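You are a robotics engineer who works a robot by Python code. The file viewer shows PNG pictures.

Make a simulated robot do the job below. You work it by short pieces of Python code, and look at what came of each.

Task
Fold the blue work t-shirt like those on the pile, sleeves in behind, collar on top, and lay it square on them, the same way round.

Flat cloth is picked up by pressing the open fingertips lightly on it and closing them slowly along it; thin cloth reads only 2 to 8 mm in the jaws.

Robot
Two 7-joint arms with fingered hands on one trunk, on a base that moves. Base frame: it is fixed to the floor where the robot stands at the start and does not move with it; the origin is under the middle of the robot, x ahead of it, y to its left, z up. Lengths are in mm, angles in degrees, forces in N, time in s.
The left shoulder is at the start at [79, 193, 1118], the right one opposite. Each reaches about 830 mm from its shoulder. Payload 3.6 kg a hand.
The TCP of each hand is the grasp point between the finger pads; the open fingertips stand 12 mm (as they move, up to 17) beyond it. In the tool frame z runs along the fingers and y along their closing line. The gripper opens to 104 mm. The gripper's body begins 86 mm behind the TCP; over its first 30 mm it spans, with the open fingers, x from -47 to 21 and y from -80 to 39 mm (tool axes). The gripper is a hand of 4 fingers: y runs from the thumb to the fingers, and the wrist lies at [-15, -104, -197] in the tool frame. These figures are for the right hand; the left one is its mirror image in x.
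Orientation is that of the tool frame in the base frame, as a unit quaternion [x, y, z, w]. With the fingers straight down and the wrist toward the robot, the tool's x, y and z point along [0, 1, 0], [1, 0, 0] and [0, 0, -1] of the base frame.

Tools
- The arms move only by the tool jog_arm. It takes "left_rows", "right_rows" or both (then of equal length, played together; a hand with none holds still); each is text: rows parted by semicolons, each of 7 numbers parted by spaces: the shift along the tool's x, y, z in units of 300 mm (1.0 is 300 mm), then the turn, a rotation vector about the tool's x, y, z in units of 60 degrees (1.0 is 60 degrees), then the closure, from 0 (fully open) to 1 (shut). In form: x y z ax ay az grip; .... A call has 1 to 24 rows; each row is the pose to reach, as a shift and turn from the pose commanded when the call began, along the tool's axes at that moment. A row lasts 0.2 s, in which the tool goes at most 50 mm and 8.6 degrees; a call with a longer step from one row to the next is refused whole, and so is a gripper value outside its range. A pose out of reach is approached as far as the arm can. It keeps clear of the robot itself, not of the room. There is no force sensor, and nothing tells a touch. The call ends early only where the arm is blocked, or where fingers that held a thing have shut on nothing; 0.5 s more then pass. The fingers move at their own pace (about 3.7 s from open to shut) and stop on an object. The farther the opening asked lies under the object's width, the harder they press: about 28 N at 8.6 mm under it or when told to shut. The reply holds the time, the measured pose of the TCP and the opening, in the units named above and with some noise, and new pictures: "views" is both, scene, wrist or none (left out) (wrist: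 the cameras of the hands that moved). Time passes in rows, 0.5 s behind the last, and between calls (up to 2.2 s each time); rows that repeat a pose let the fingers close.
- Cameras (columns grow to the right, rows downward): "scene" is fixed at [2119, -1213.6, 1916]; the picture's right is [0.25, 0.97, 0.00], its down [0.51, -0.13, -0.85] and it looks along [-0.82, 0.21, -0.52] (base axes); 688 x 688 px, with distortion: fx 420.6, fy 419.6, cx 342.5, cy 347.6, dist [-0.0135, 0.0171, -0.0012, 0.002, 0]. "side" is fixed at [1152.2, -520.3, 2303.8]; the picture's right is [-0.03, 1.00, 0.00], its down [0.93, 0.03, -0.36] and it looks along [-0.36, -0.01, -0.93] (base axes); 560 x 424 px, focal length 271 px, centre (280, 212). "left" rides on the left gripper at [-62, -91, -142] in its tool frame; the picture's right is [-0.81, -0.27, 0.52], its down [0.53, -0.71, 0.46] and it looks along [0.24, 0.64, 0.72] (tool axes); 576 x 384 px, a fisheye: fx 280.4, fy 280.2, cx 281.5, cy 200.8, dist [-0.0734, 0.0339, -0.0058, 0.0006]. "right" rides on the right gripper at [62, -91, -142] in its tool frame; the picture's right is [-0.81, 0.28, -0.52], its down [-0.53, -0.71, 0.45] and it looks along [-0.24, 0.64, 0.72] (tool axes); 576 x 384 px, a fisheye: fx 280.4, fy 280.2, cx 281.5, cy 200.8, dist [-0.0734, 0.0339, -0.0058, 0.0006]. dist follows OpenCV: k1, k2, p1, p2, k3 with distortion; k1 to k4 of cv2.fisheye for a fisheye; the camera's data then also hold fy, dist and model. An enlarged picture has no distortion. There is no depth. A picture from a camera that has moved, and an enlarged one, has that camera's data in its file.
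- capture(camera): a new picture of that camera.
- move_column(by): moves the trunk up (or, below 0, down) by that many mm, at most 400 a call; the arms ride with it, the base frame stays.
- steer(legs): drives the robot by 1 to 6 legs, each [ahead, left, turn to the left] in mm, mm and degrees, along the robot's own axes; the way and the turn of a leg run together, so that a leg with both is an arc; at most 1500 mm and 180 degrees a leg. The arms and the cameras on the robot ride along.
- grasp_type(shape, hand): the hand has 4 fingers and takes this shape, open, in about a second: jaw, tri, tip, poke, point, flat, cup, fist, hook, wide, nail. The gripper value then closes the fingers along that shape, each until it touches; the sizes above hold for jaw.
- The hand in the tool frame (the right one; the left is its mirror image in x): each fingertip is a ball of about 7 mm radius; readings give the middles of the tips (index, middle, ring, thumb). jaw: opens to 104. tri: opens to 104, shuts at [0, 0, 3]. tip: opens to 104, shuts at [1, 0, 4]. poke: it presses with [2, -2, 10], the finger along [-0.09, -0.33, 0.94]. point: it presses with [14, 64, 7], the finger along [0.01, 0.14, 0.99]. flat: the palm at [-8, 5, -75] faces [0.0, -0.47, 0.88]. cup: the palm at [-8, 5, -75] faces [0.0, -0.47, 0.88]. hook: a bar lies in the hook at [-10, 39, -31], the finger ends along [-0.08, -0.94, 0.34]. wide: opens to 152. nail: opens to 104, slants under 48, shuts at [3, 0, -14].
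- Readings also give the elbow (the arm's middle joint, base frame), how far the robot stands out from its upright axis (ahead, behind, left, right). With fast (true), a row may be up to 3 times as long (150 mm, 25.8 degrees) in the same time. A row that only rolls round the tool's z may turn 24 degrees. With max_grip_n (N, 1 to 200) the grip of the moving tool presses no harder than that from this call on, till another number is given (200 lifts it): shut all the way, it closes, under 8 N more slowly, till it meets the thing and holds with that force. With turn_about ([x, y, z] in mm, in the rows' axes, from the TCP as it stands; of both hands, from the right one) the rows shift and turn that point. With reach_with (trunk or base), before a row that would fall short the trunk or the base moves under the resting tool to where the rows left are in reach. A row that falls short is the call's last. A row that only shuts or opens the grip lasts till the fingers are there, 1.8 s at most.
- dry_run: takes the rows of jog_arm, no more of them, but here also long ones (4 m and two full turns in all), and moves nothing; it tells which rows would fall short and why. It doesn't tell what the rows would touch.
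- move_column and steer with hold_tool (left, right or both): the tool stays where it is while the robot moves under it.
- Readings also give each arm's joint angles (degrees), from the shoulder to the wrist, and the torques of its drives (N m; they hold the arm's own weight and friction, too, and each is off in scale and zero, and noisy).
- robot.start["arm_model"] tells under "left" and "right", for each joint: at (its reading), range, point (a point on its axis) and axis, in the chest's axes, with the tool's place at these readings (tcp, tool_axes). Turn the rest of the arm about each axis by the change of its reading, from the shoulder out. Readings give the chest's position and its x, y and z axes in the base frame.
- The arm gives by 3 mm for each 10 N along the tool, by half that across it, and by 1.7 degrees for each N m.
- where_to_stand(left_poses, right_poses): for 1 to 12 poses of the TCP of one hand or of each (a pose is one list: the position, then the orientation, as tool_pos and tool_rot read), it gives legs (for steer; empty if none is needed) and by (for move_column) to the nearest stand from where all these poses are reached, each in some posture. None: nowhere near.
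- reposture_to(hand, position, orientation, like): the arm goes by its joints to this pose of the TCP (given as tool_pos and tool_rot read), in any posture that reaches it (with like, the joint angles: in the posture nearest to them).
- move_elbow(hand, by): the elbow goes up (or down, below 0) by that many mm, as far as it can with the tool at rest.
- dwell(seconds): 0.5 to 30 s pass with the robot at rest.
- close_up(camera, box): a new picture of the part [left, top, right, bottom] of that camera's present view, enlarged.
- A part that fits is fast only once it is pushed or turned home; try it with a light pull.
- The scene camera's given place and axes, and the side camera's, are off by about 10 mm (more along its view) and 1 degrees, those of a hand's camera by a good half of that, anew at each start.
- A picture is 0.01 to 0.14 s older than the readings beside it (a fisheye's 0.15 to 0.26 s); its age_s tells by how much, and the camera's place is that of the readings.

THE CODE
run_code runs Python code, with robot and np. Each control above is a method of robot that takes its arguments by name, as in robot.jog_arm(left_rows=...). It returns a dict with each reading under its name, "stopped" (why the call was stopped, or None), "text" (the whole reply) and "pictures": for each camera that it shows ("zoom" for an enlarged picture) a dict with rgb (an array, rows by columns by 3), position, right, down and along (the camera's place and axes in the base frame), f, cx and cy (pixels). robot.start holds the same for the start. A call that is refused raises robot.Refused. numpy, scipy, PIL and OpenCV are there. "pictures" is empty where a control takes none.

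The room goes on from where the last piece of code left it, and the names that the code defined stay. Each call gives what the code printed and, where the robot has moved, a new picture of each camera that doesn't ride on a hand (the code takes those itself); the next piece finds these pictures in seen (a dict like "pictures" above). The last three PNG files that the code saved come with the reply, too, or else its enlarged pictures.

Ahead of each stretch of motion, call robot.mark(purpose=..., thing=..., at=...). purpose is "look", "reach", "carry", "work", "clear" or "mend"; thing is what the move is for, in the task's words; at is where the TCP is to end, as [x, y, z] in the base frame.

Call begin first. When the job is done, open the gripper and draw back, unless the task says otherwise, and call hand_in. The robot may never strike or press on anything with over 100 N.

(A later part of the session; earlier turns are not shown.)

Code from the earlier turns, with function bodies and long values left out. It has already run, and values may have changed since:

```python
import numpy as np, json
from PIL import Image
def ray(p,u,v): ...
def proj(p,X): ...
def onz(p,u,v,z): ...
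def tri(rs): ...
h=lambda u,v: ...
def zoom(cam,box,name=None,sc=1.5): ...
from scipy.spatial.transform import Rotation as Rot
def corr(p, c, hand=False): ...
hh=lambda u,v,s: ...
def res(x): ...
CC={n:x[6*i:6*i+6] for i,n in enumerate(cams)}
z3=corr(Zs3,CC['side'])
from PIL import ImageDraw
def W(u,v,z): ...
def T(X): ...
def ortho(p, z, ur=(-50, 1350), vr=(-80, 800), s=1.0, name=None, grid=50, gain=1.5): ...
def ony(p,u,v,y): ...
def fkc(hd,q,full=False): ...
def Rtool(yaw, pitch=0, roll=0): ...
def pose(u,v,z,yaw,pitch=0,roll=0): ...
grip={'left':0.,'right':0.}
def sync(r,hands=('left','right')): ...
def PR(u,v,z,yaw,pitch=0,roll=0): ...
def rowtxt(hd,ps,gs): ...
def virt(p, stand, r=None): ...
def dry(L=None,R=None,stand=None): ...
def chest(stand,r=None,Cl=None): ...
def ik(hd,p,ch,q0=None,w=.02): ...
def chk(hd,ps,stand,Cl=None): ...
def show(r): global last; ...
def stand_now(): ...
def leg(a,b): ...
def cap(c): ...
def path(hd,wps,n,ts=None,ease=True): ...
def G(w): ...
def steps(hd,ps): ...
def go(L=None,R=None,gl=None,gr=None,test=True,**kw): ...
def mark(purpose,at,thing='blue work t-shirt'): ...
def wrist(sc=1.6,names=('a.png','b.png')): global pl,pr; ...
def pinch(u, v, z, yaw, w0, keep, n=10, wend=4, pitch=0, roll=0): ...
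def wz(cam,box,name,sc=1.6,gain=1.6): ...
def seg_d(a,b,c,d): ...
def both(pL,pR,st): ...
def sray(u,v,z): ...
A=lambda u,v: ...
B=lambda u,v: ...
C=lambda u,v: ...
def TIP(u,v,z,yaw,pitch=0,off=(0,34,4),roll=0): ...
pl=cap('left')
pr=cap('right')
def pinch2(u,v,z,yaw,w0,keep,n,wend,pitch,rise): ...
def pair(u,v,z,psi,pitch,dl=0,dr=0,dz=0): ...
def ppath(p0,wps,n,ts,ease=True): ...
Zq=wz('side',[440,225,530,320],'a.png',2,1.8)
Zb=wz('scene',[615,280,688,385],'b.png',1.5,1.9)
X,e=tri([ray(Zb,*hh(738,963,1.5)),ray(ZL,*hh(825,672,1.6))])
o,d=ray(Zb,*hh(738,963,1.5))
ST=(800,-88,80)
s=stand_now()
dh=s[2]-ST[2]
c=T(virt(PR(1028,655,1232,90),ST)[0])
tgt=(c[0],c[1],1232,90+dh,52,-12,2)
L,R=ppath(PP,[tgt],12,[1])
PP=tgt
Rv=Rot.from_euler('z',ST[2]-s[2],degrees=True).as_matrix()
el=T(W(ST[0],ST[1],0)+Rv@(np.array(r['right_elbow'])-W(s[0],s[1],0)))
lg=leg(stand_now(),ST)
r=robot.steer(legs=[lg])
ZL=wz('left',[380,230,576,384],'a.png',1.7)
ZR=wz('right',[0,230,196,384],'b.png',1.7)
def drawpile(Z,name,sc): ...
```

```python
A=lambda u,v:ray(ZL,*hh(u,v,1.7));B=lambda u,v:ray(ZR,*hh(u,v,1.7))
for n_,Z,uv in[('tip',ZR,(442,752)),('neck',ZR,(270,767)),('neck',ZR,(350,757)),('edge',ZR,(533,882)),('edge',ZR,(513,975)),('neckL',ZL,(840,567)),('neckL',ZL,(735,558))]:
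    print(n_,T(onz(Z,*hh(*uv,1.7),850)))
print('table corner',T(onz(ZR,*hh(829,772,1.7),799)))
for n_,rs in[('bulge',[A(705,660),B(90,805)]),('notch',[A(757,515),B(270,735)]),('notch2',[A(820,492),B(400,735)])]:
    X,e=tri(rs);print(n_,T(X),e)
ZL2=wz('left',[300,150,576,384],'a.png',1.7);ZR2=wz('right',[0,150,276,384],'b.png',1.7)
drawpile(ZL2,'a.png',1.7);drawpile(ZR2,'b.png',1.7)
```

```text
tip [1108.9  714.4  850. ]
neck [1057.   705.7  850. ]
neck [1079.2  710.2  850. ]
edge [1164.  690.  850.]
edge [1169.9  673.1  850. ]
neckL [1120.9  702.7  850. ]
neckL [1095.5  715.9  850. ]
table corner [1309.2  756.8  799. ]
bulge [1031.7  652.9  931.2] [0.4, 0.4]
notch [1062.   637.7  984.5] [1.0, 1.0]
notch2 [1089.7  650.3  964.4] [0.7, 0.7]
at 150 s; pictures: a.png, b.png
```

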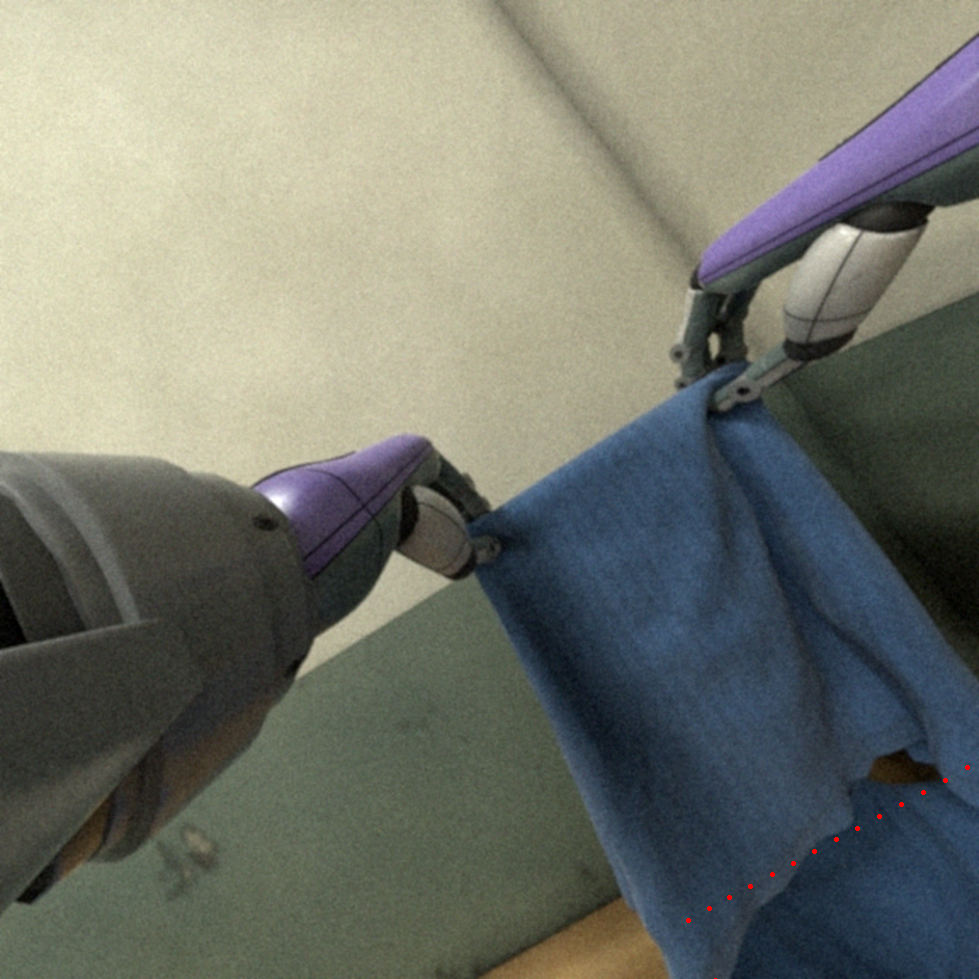

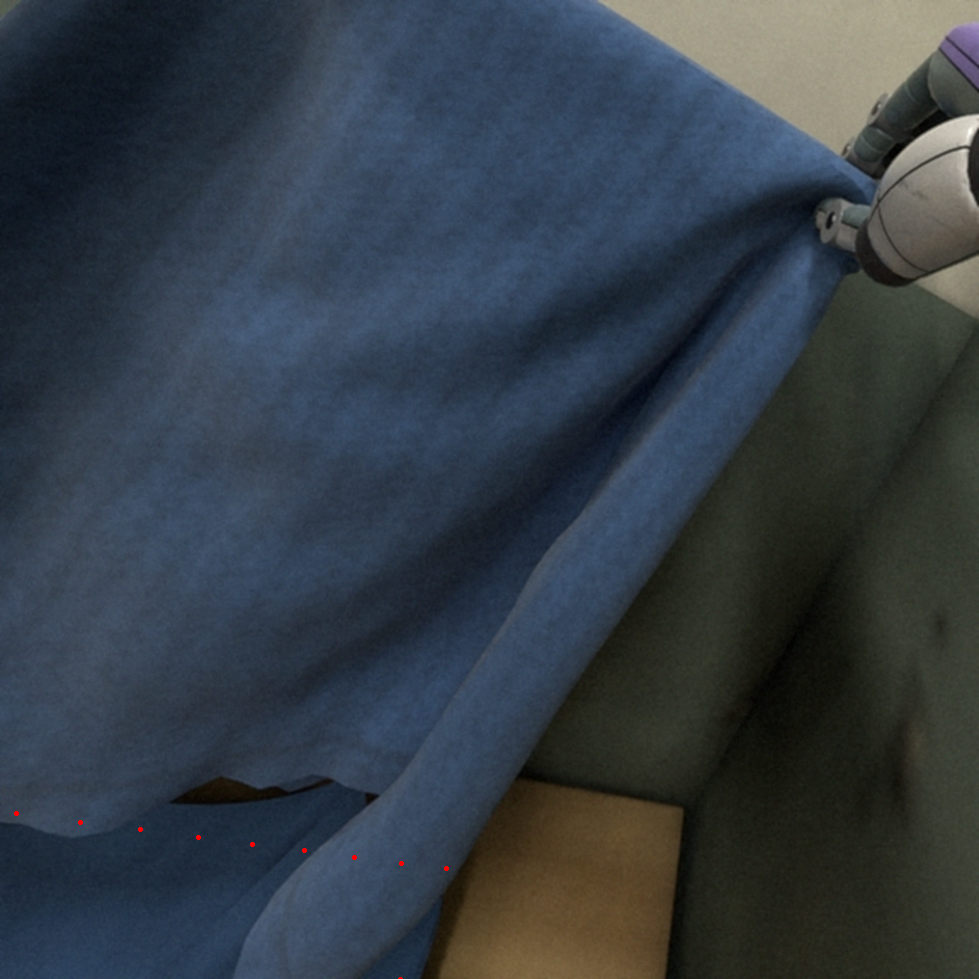

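```python
mark('carry',(1030,387,878))
PP=(1031.6,653.8,1232,89.8,52,-12,2,0)
wps=[(1030,700,1228,90,54,-14,6,-7),(1030,719,1202,90,55,-15,8,-9),(1030,698,1168,89.7,54,-14,10,-9),(1030,625,1108,88.5,51,-12,12,-8)]
L,R=ppath(PP,wps,18,[.25,.47,.68,1])
print(steps('left',L),steps('right',R))
for i in(4,8,11,17):print(both(L[i],R[i],stand_now()))
r=go(L,R);PP=wps[-1]
ZL=wz('left',[380,230,576,384],'a.png',1.7);ZR=wz('right',[0,230,196,384],'b.png',1.7)
drawpile(ZL,'a.png',1.7);drawpile(ZR,'b.png',1.7)
```

```text
(np.float64(16.611494001199688), np.float64(0.5900192594323809)) (np.float64(17.449324561566055), np.float64(0.989974351670356))
l e0 [93, -4, -23, 68, -13, -46, 29] el[709, 297, 1090] | r e0 [101, 15, -14, 51, 46, -35, -21] el[1126, 226, 1132] gap 217
l e0 [91, -5, -20, 61, -15, -36, 28] el[713, 292, 1081] | r e0 [103, 10, -5, 36, 59, -31, -45] el[1107, 236, 1147] gap 218
l e0 [84, -5, -21, 70, -18, -40, 29] el[709, 276, 1043] | r e0 [93, 14, -9, 52, 58, -34, -37] el[1125, 217, 1095] gap 218
l e0 [70, -4, -25, 89, -22, -49, 31] el[697, 237, 983] | r e0 [76, 24, -12, 78, 53, -37, -19] el[1164, 156, 1023] gap 218
t 154.1 stopped None stand [803.4 -90.8] 79.9 chest [ 810.7  -39.8 1197.4] pitch 26.4 [-420.0, 116.0] [780.0, 260.0, 300.0, 380.0]
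  left [ 922.1  627.7 1100.1] off [ 0.6 -0.1  0.1] 0.3deg w 10.8 q [ 81.  11. -46.  89. -18. -56.  54.] elb [ 632.  278. 1023.]
     tips [[930.4, 636.8, 1107.1], [914.1, 641.1, 1108.2], [895.2, 638.6, 1104.8], [922.7, 623.2, 1093.0]] tq [15.59, -1.32, 5.67, 4.39, -0.67, 0.44, -0.02]
  right [1139.   622.2 1115.4] off [ 0.6  0.1 -0.6] 0.3deg w 8.8 q [ 75.  19.  -5.  78.  51. -41. -24.] elb [1143.  163. 1013.]
     tips [[1132.2, 633.3, 1124.0], [1148.1, 633.8, 1121.6], [1164.7, 629.9, 1120.1], [1134.2, 618.8, 1112.4]] tq [24.79, 2.83, 2.12, 5.83, 0.34, 1.4, -0.14]
at 155 s; pictures: scene, side, a.png, b.png
```

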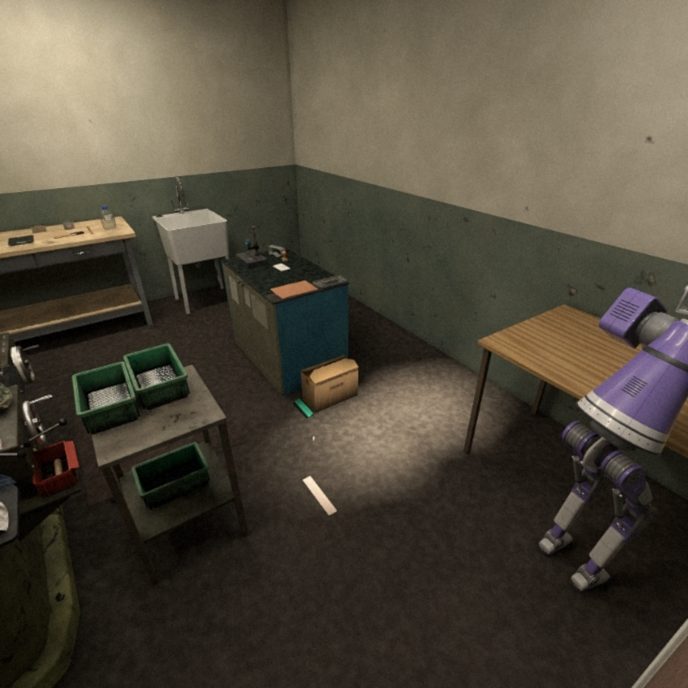

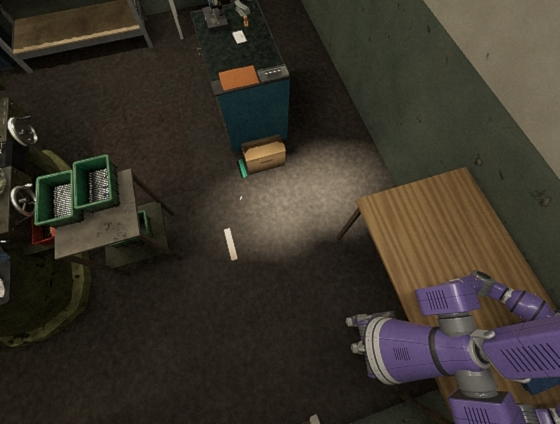

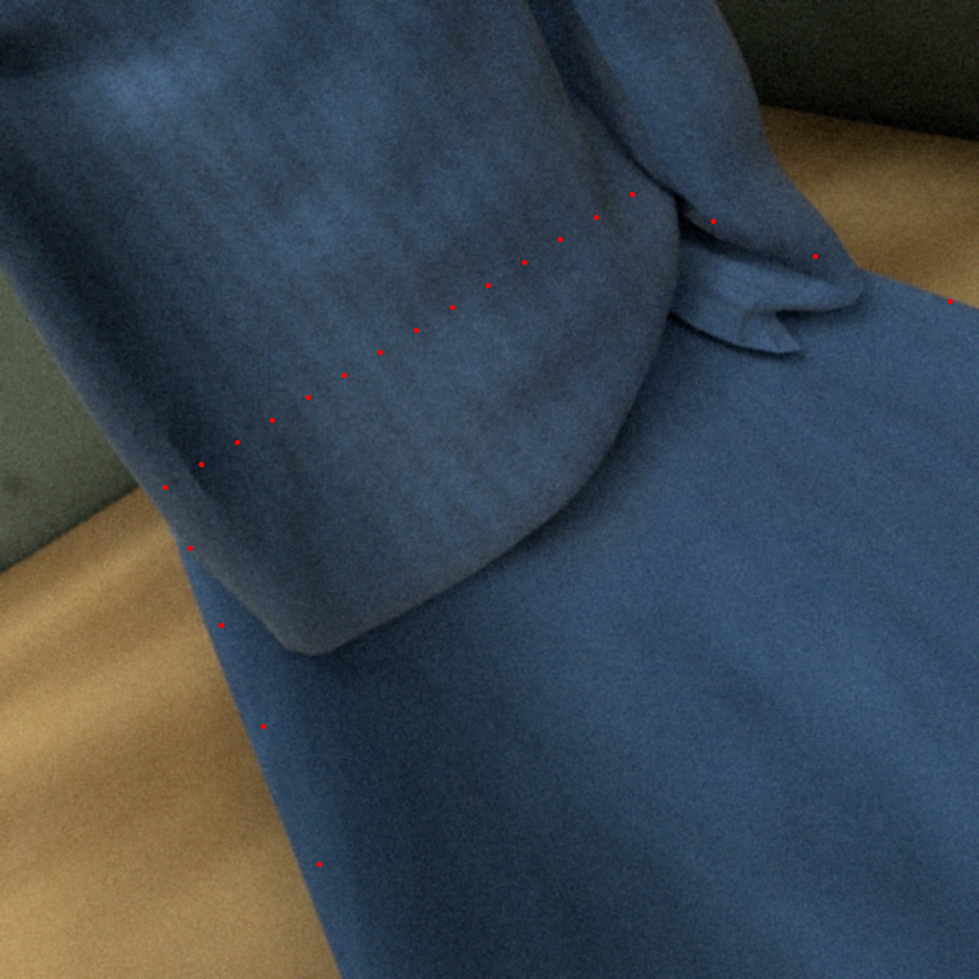

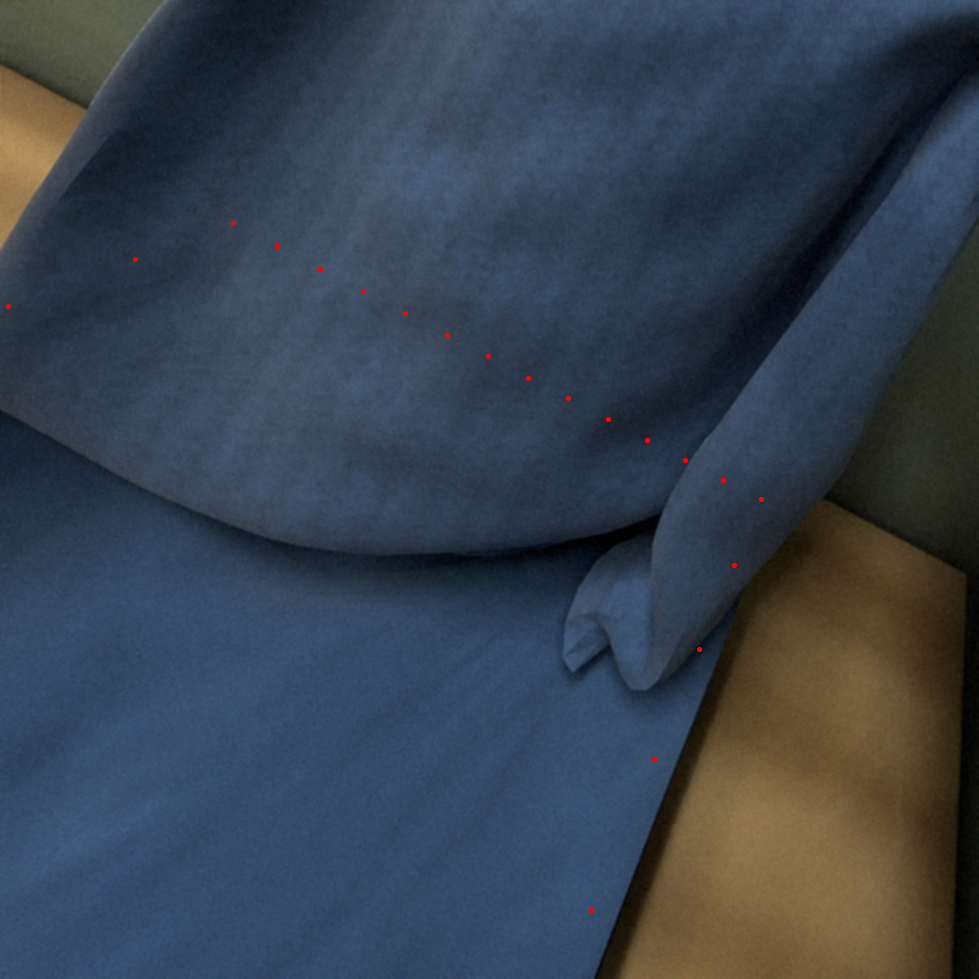

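```python
wps=[(1030.5,540,1038,87.3,48,-9,12,-6),(1031,455,960,86.2,44,-5,11,-3)]
L,R=ppath(PP,wps,12,[.5,1])
print(steps('left',L),steps('right',R))
r=go(L,R);PP=wps[-1]
wrist(1.8)
```

```text
(np.float64(24.10278400268648), np.float64(0.9847668638252557)) (np.float64(25.549676948800826), np.float64(0.9002715475248141))
t 157.5 stopped None stand [803.4 -90.8] 79.9 chest [ 810.7  -39.8 1197.3] pitch 26.4 [-420.0, 116.0] [620.0, 260.0, 300.0, 400.0]
  left [923.4 461.8 957. ] off [ 0.7 -0.4  0. ] 0.3deg w 8.5 q [ 56.  11. -57. 112. -38. -76.  60.] elb [616. 181. 925.]
     tips [[930.8, 471.7, 961.3], [914.6, 475.3, 963.5], [895.8, 470.9, 961.1], [922.1, 457.6, 949.9]] tq [9.99, -2.3, 4.34, 5.76, -0.85, 0.31, -0.01]
  right [1140.2  448.4  962.4] off [ 1.   0.6 -0.6] 0.2deg w 8.8 q [ 33.  24.   6. 113.  46. -41. -17.] elb [1144.  -20.  910.]
     tips [[1134.0, 460.9, 969.4], [1149.9, 460.1, 967.3], [1166.2, 455.2, 966.7], [1135.3, 444.9, 959.8]] tq [12.83, 4.74, 2.65, 6.11, 0.08, 1.31, -0.1]
at 158 s; pictures: scene, side, a.png, b.png
```

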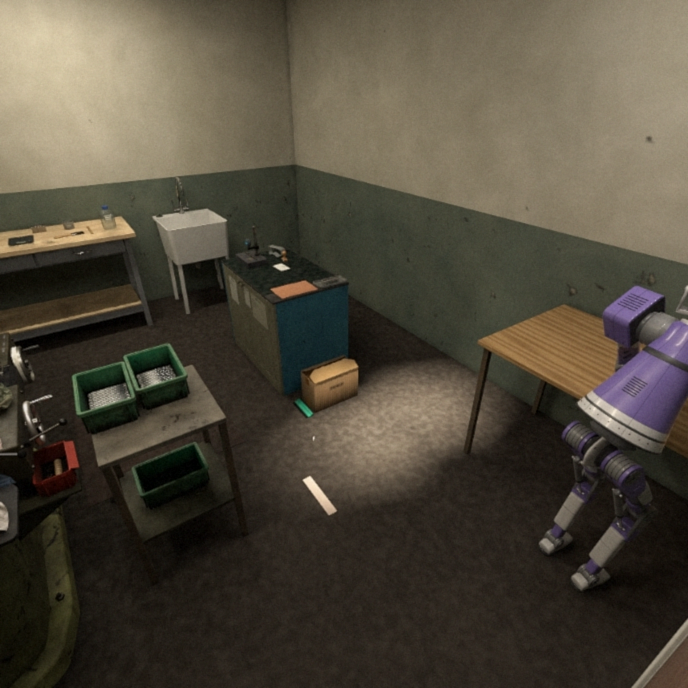

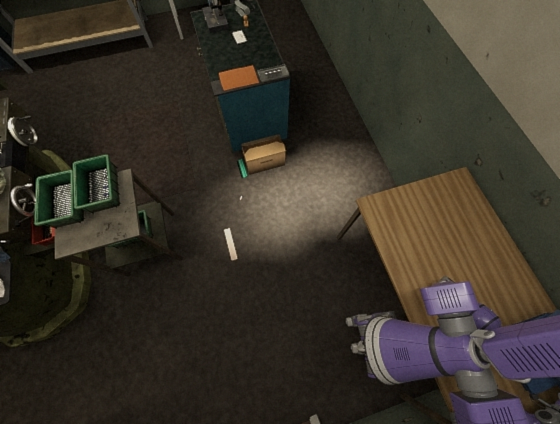

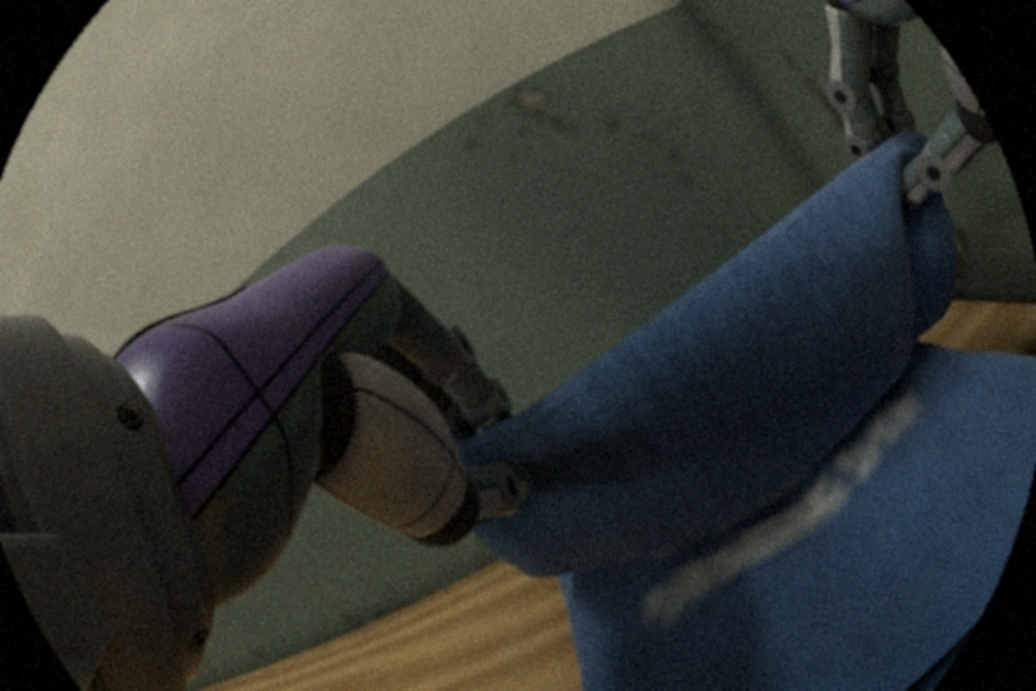

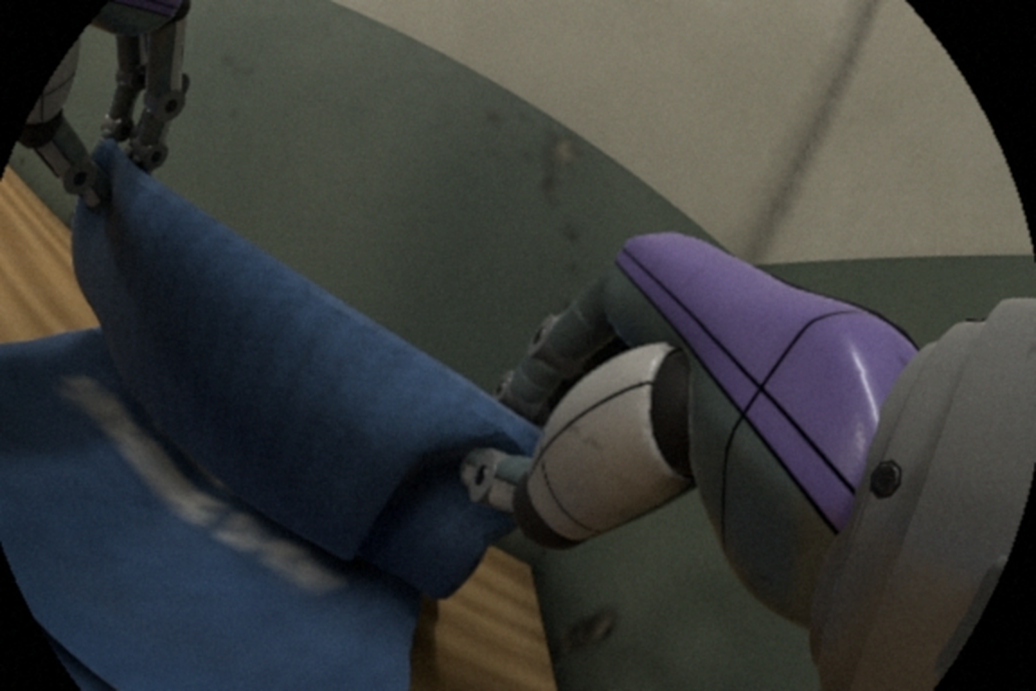

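```python
wps=[(1031,415,915,86,40,-2,8,-1),(1031,397,879,86,38,0,6,0)]
L,R=ppath(PP,wps,9,[.55,1])
for i in(4,8):print(both(L[i],R[i],stand_now()))
r=go(L,R);PP=wps[-1]
wrist(1.8)
Zq=wz('side',[490,300,560,410],'c.png',2,1.8)
```

```text
l e0 [37, 1, -48, 112, -50, -68, 52] el[653, 87, 886] | r e0 [22, 36, 0, 118, 32, -31, 6] el[1185, -81, 934] gap 217
l e0 [36, 2, -51, 109, -54, -70, 58] el[647, 77, 883] | r e0 [17, 33, 0, 117, 28, -29, 6] el[1170, -100, 927] gap 217
t 159.9 stopped None stand [803.4 -90.8] 79.9 chest [ 810.5  -39.7 1197. ] pitch 26.5 [-420.0, 116.0] [560.0, 260.0, 280.0, 380.0]
  left [923.3 405.  879.4] off [0.5 0.4 0.4] 0.4deg w 7.8 q [ 47.   9. -63. 109. -47. -81.  67.] elb [621. 137. 901.]
     tips [[929.9, 415.8, 882.7], [912.7, 419.4, 884.3], [895.0, 412.3, 883.1], [923.1, 399.6, 871.5]] tq [7.07, -3.14, 2.89, 5.43, -0.87, 0.21, 0.05]
  right [1139.8  390.1  879.1] off [0.5 0.7 0.1] 0.1deg w 8.0 q [ 18.  19.   9. 117.  40. -37. -18.] elb [1107.  -87.  894.]
     tips [[1133.2, 402.9, 884.1], [1150.4, 401.4, 882.9], [1167.0, 395.0, 883.1], [1135.3, 387.2, 875.5]] tq [6.39, 3.48, 2.29, 5.82, -0.16, 0.8, -0.09]
at 160 s; pictures: scene, side, a.png, b.png, c.png
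```

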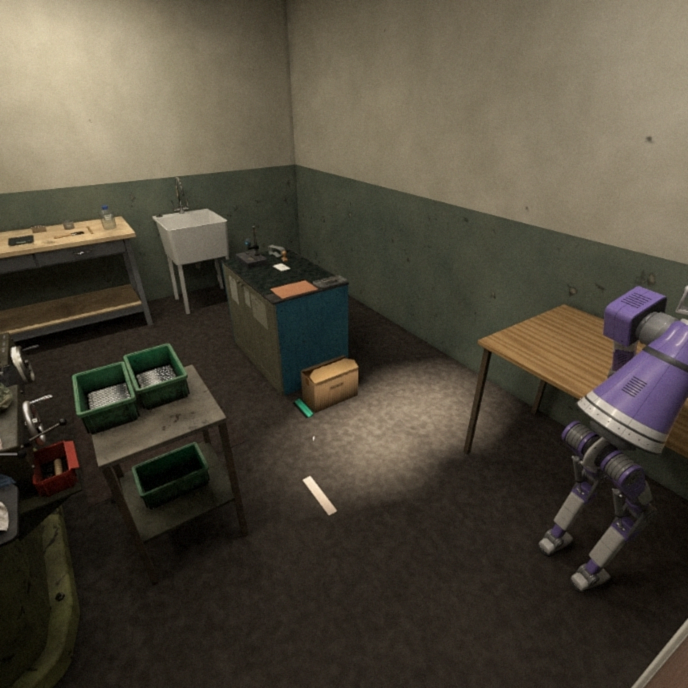

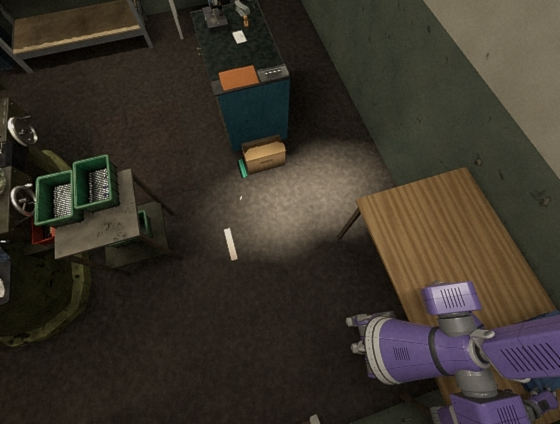

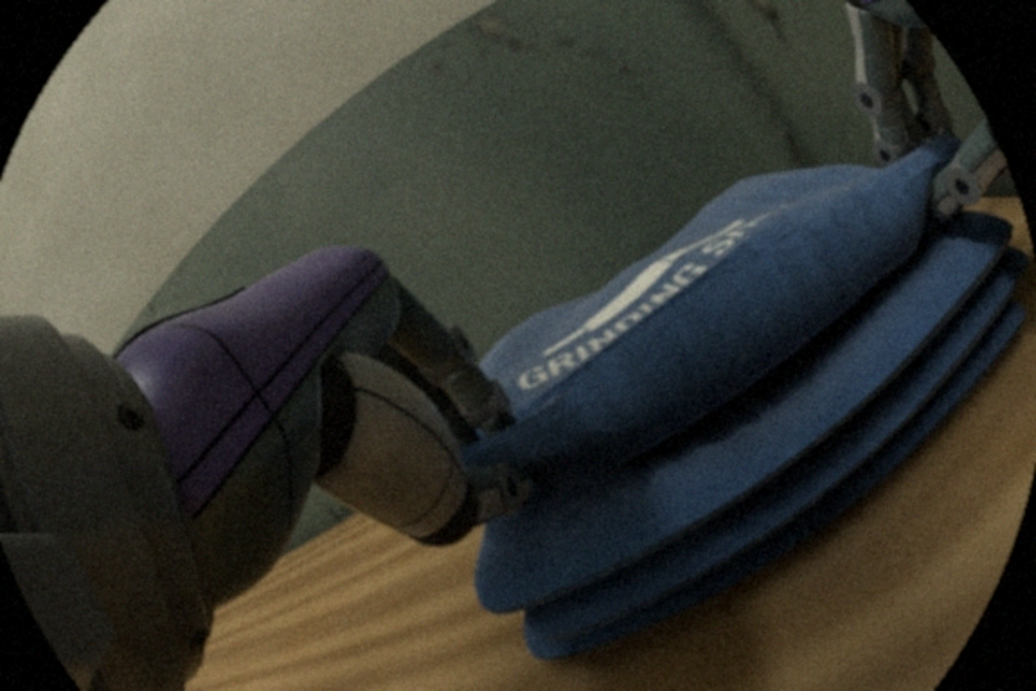

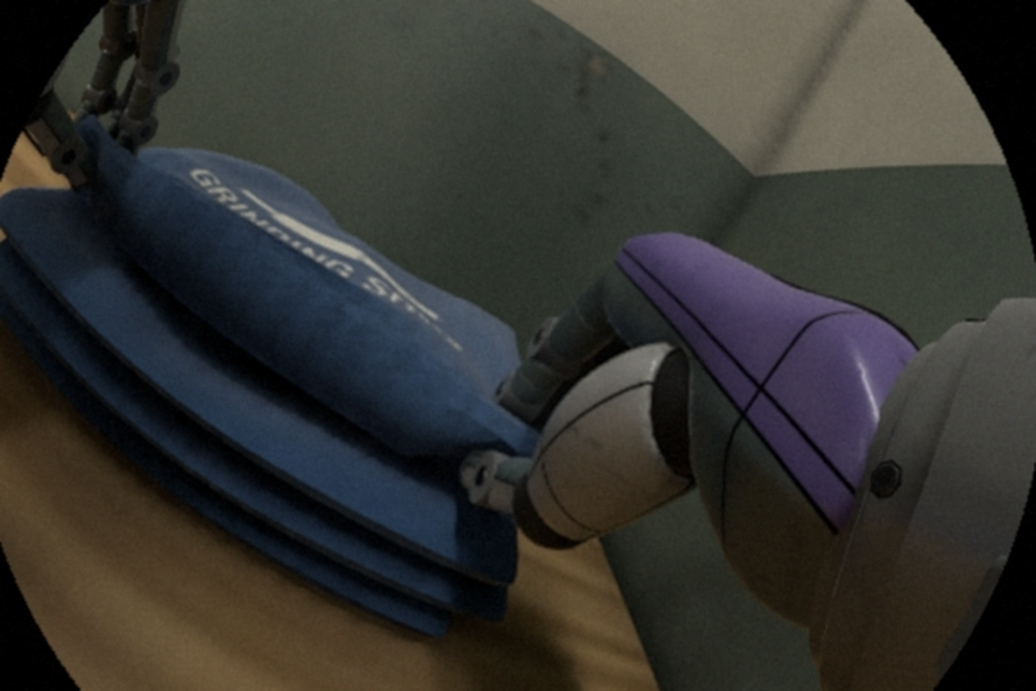

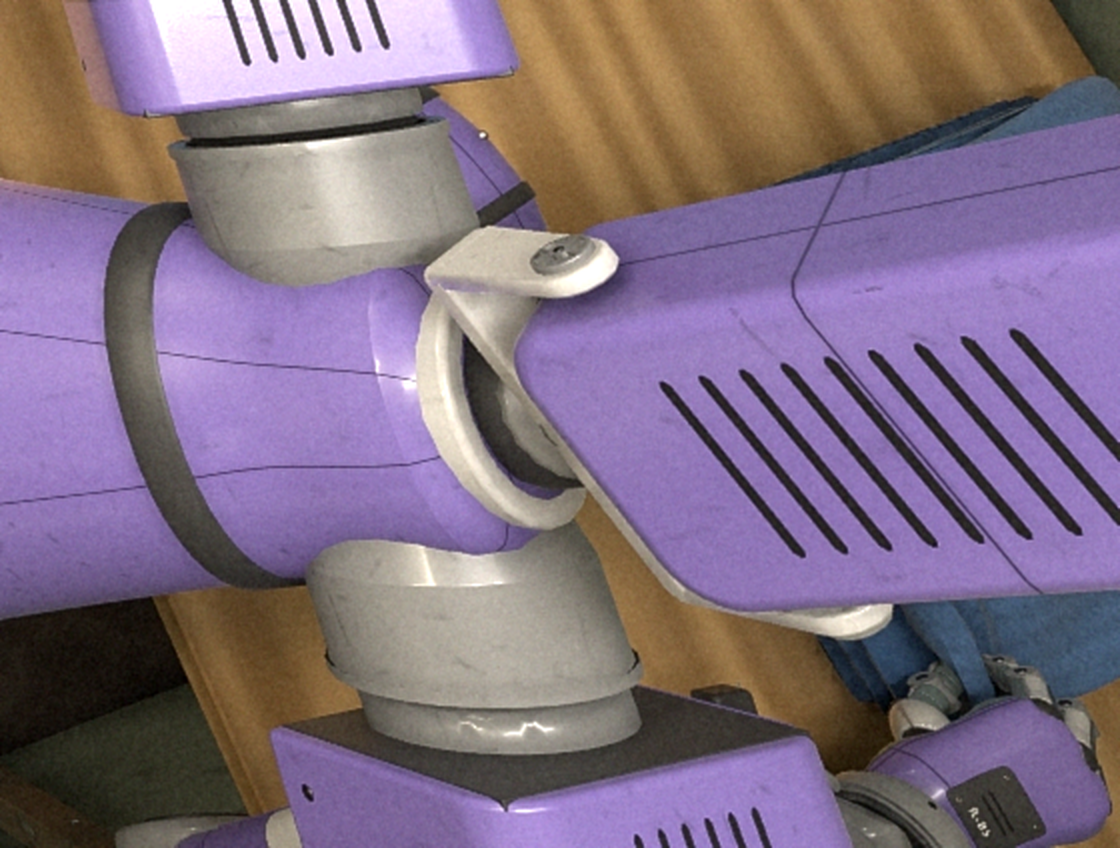

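```python
Zq=corr(zoom('side',[490,295,560,410]),CC['side'])
a=ortho(Zq,865,ur=(850,1220),vr=(320,760),s=1.6,grid=25,gain=1.8);b=ortho(z3,851,ur=(850,1220),vr=(320,760),s=1.6,grid=25,gain=1.8)
im=Image.new('RGB',(a.width+b.width,a.height));im.paste(a,(0,0));im.paste(b,(a.width,0));im.save('a.png')
Zq2=wz('side',[535,300,560,325],'b.png',1.6,1.8)
A=lambda u,v:ray(pl,*hh(u,v,1.8));B=lambda u,v:ray(pr,*hh(u,v,1.8))
for n_,rs in[('G',[A(530,381),B(200,178)]),('pileFL',[A(497,608),B(3,212)]),('pileFR',[A(1008,232),B(510,582)]),('tipL',[A(470,447),B(88,118)]),('tipR',[A(950,140),B(535,440)])]:
    X,e=tri(rs);print(n_,T(X),e)
```

```text
G [934.5 494.7 879.2] [1.7, 1.7]
pileFL [892.3 383.9 838.3] [2.1, 2.1]
pileFR [1175.4  388.9  832.6] [2.3, 2.3]
tipL [922.3 390.5 895.8] [1.5, 1.5]
tipR [1140.2  376.6  892.2] [3.4, 3.4]
at 160 s; pictures: a.png, b.png
```

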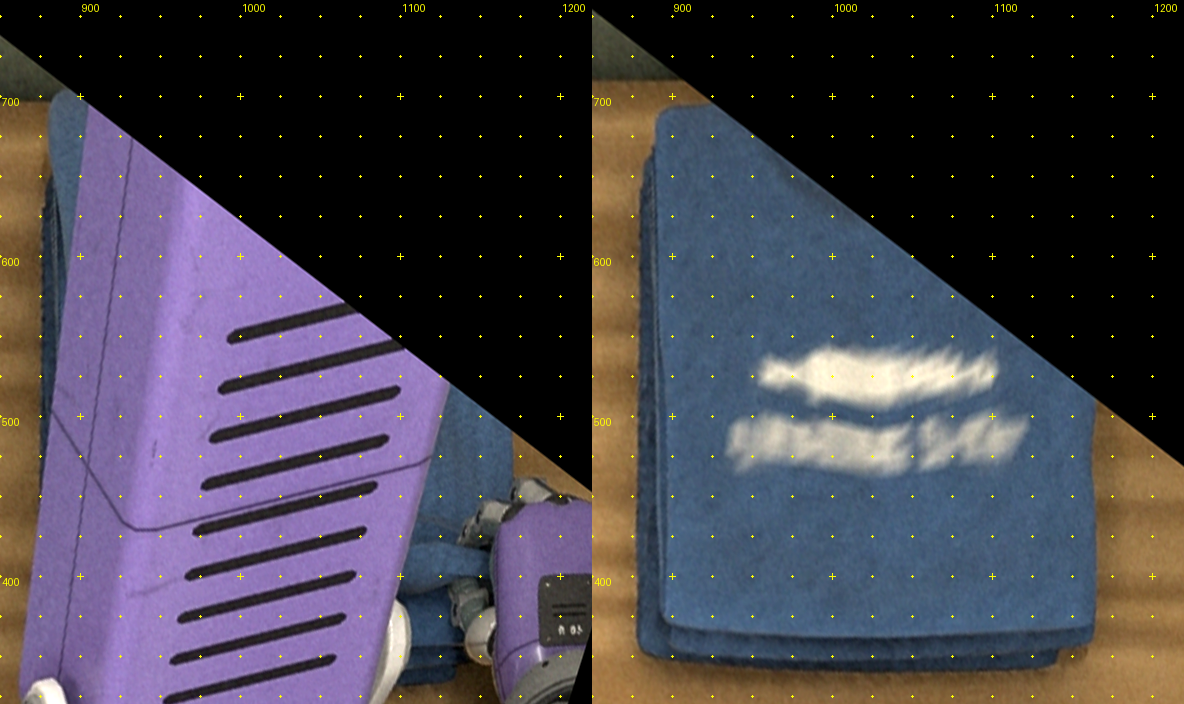

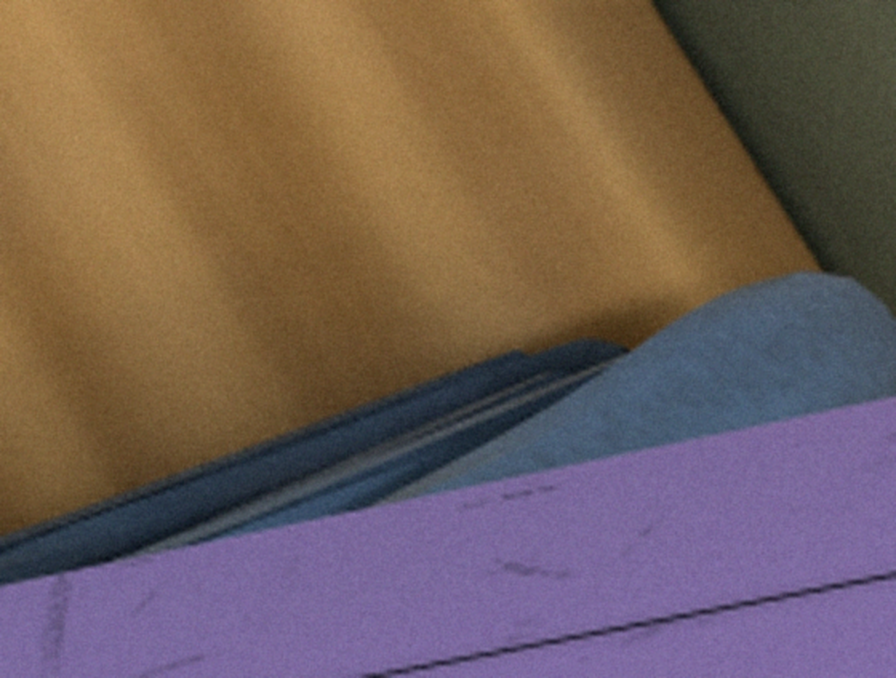

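```python
print(PP, grip, stand_now())
wrist(2)
Z=wz('side',[480,295,560,410],'c.png',6,1.0)
```

```text
(1031, 397, 879, 86, 38, 0, 6, 0) {'left': 1.0, 'right': 1.0} (np.float64(803.3986139743652), np.float64(-90.81171215250376), np.float64(79.94))
at 160 s; pictures: a.png, b.png
```

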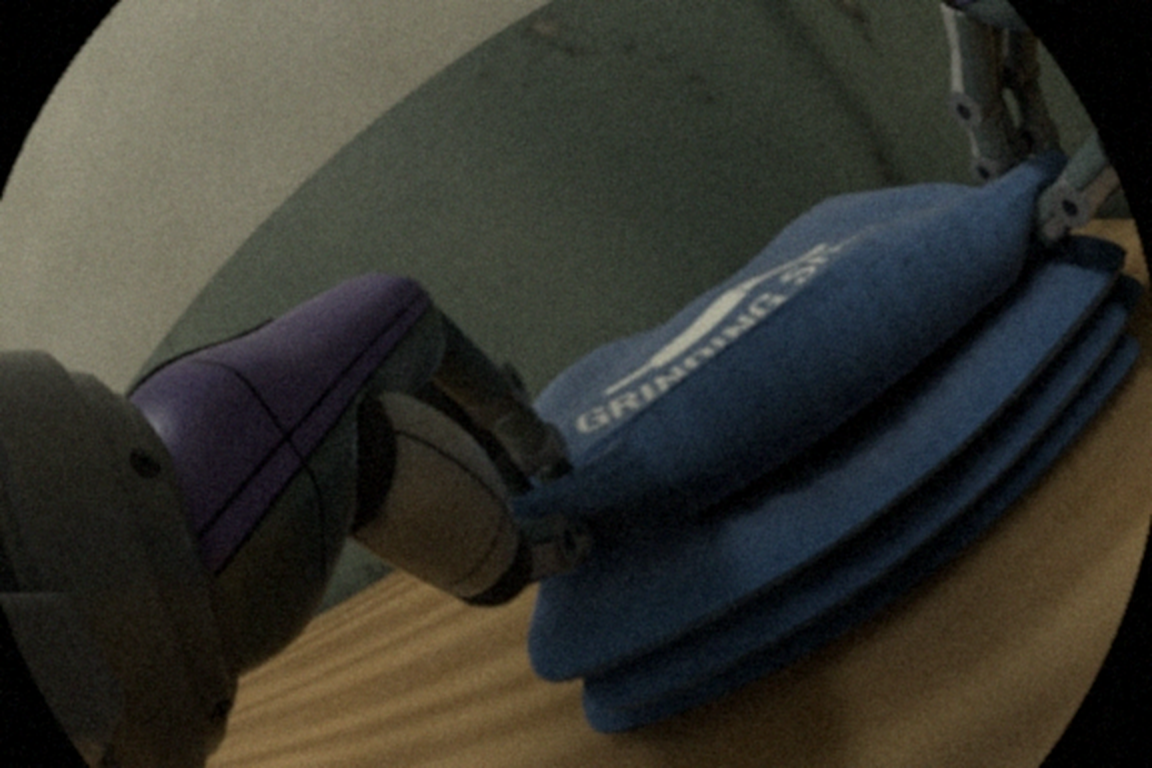

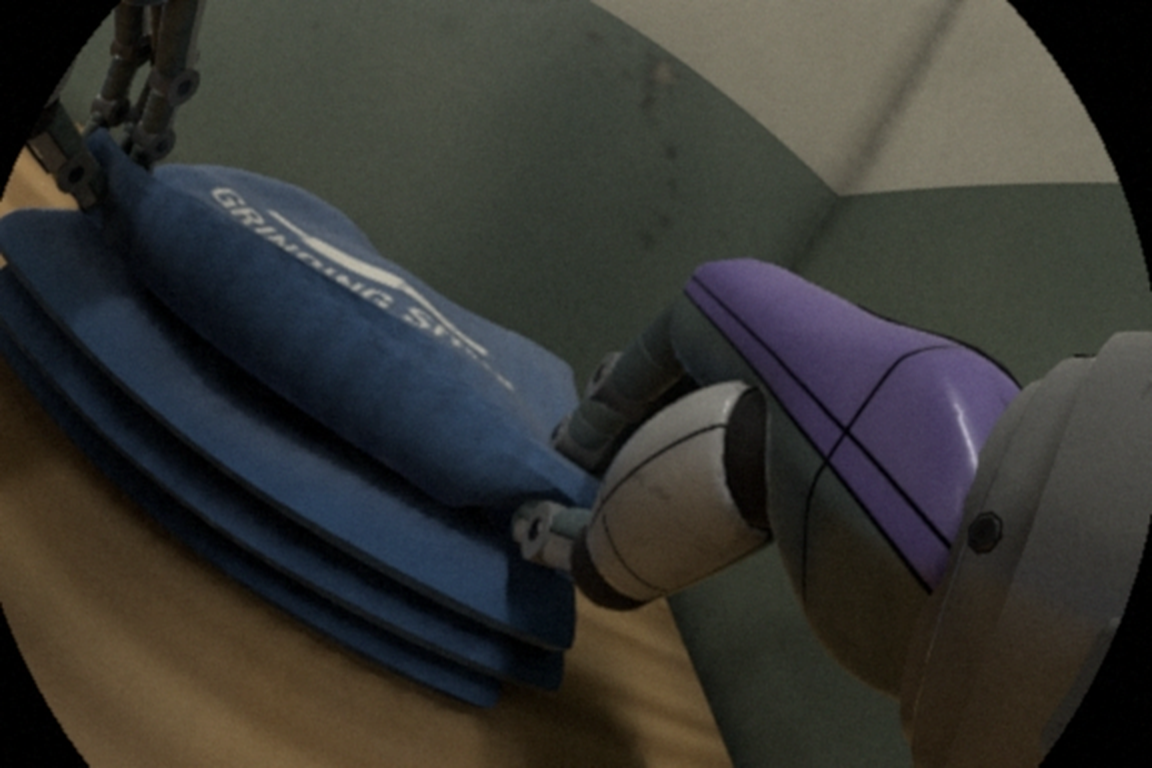

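```python
Z=wz('side',[470,280,560,410],'side1.png',1.5,1.3)
print(Z['rgb'].shape)
ortho(Z,865,(820,1240),(320,760),2,'side2.png',gain=1.4)
st=stand_now()
for p in [(1030,386,877,86,38,0,6,0),(1028,350,892,86,38,0,6,0),(1026,330,915,86,34,0,6,0),(1026,320,960,86,34,0,6,0)]:
    print(p,both(*pair(*p),st))
```

```text
(424, 560, 3)
(1030, 386, 877, 86, 38, 0, 6, 0) l e0 [35, 3, -52, 110, -55, -71, 58] el[644, 71, 881] | r e0 [14, 33, 1, 119, 28, -28, 6] el[1169, -111, 928] gap 217
(1028, 350, 892, 86, 38, 0, 6, 0) l e0 [32, 3, -56, 117, -58, -76, 56] el[640, 56, 878] | r e0 [7, 33, 7, 127, 30, -30, 5] el[1163, -146, 934] gap 217
(1026, 330, 915, 86, 34, 0, 6, 0) l e0 [32, 1, -57, 123, -55, -83, 49] el[652, 54, 879] | r e0 [6, 32, 13, 134, 34, -41, 3] el[1159, -150, 933] gap 217
(1026, 320, 960, 86, 34, 0, 6, 0) l e0 [36, -2, -59, 128, -54, -91, 43] el[672, 70, 884] | r e0 [9, 30, 18, 140, 38, -52, 3] el[1157, -139, 928] gap 217
at 160 s; pictures: side1.png, side2.png
```

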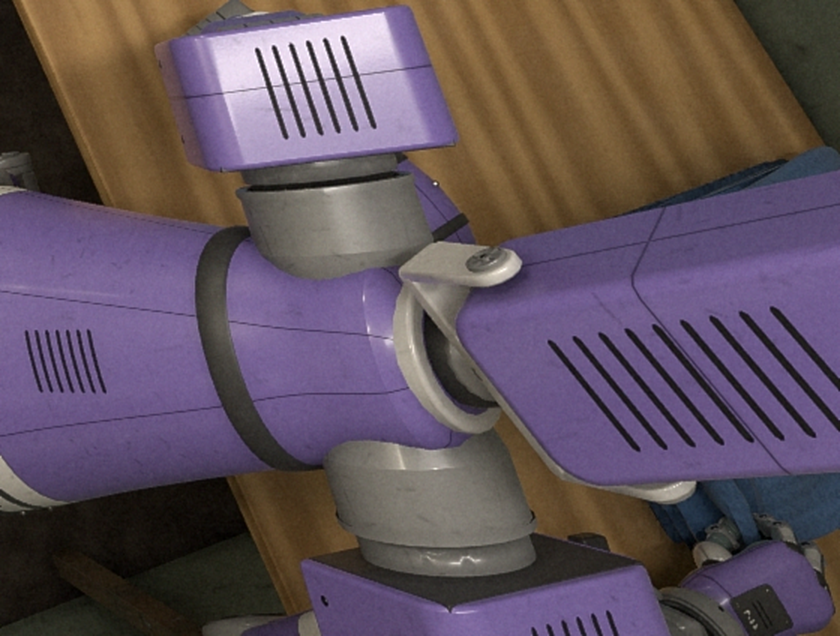

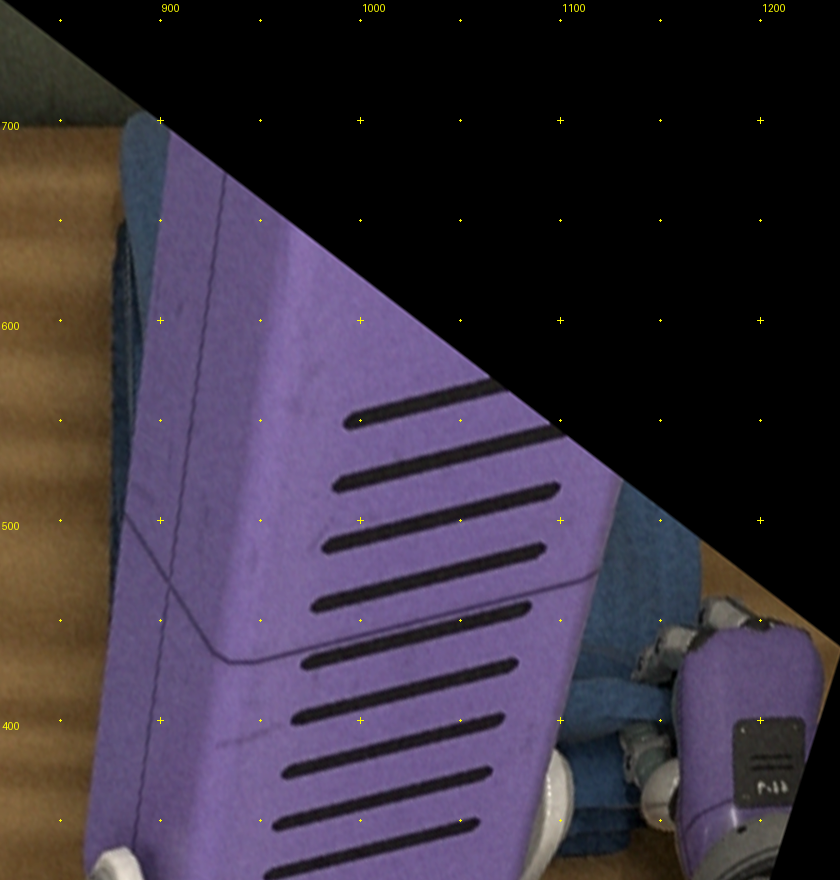

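```python
P1=(1031,385,876,86.5,38,-0.5,5.5,0)
mark('carry',(1031,385,876))
L,R=ppath(PP,[P1],3,[1.0])
r=go(L,R);PP=P1
wrist(2)
```

```text
t 161.1 stopped None stand [803.4 -90.8] 79.9 chest [ 810.7  -39.6 1197. ] pitch 26.5 [-420.0, 116.0] [550.0, 260.0, 280.0, 380.0]
  left [923.  392.5 876.4] off [0.3 0.9 0.4] 0.4deg w 7.0 q [ 46.  10. -64. 110. -48. -82.  67.] elb [619. 129. 898.]
     tips [[928.3, 402.4, 879.0], [912.4, 407.0, 881.3], [895.0, 400.0, 878.3], [922.8, 387.2, 868.5]] tq [7.33, -2.89, 3.04, 5.59, -0.7, -0.02, -0.02]
  right [1139.5  379.4  875.9] off [ 0.2  1.1 -0.1] 0.1deg w 7.2 q [ 16.  20.  10. 118.  40. -36. -18.] elb [1106.  -99.  895.]
     tips [[1132.9, 392.2, 880.9], [1150.1, 390.7, 879.7], [1165.8, 385.5, 879.2], [1135.0, 376.5, 872.3]] tq [6.18, 3.43, 2.34, 5.37, -0.09, 0.74, -0.11]
at 161 s; pictures: scene, side, a.png, b.png
```

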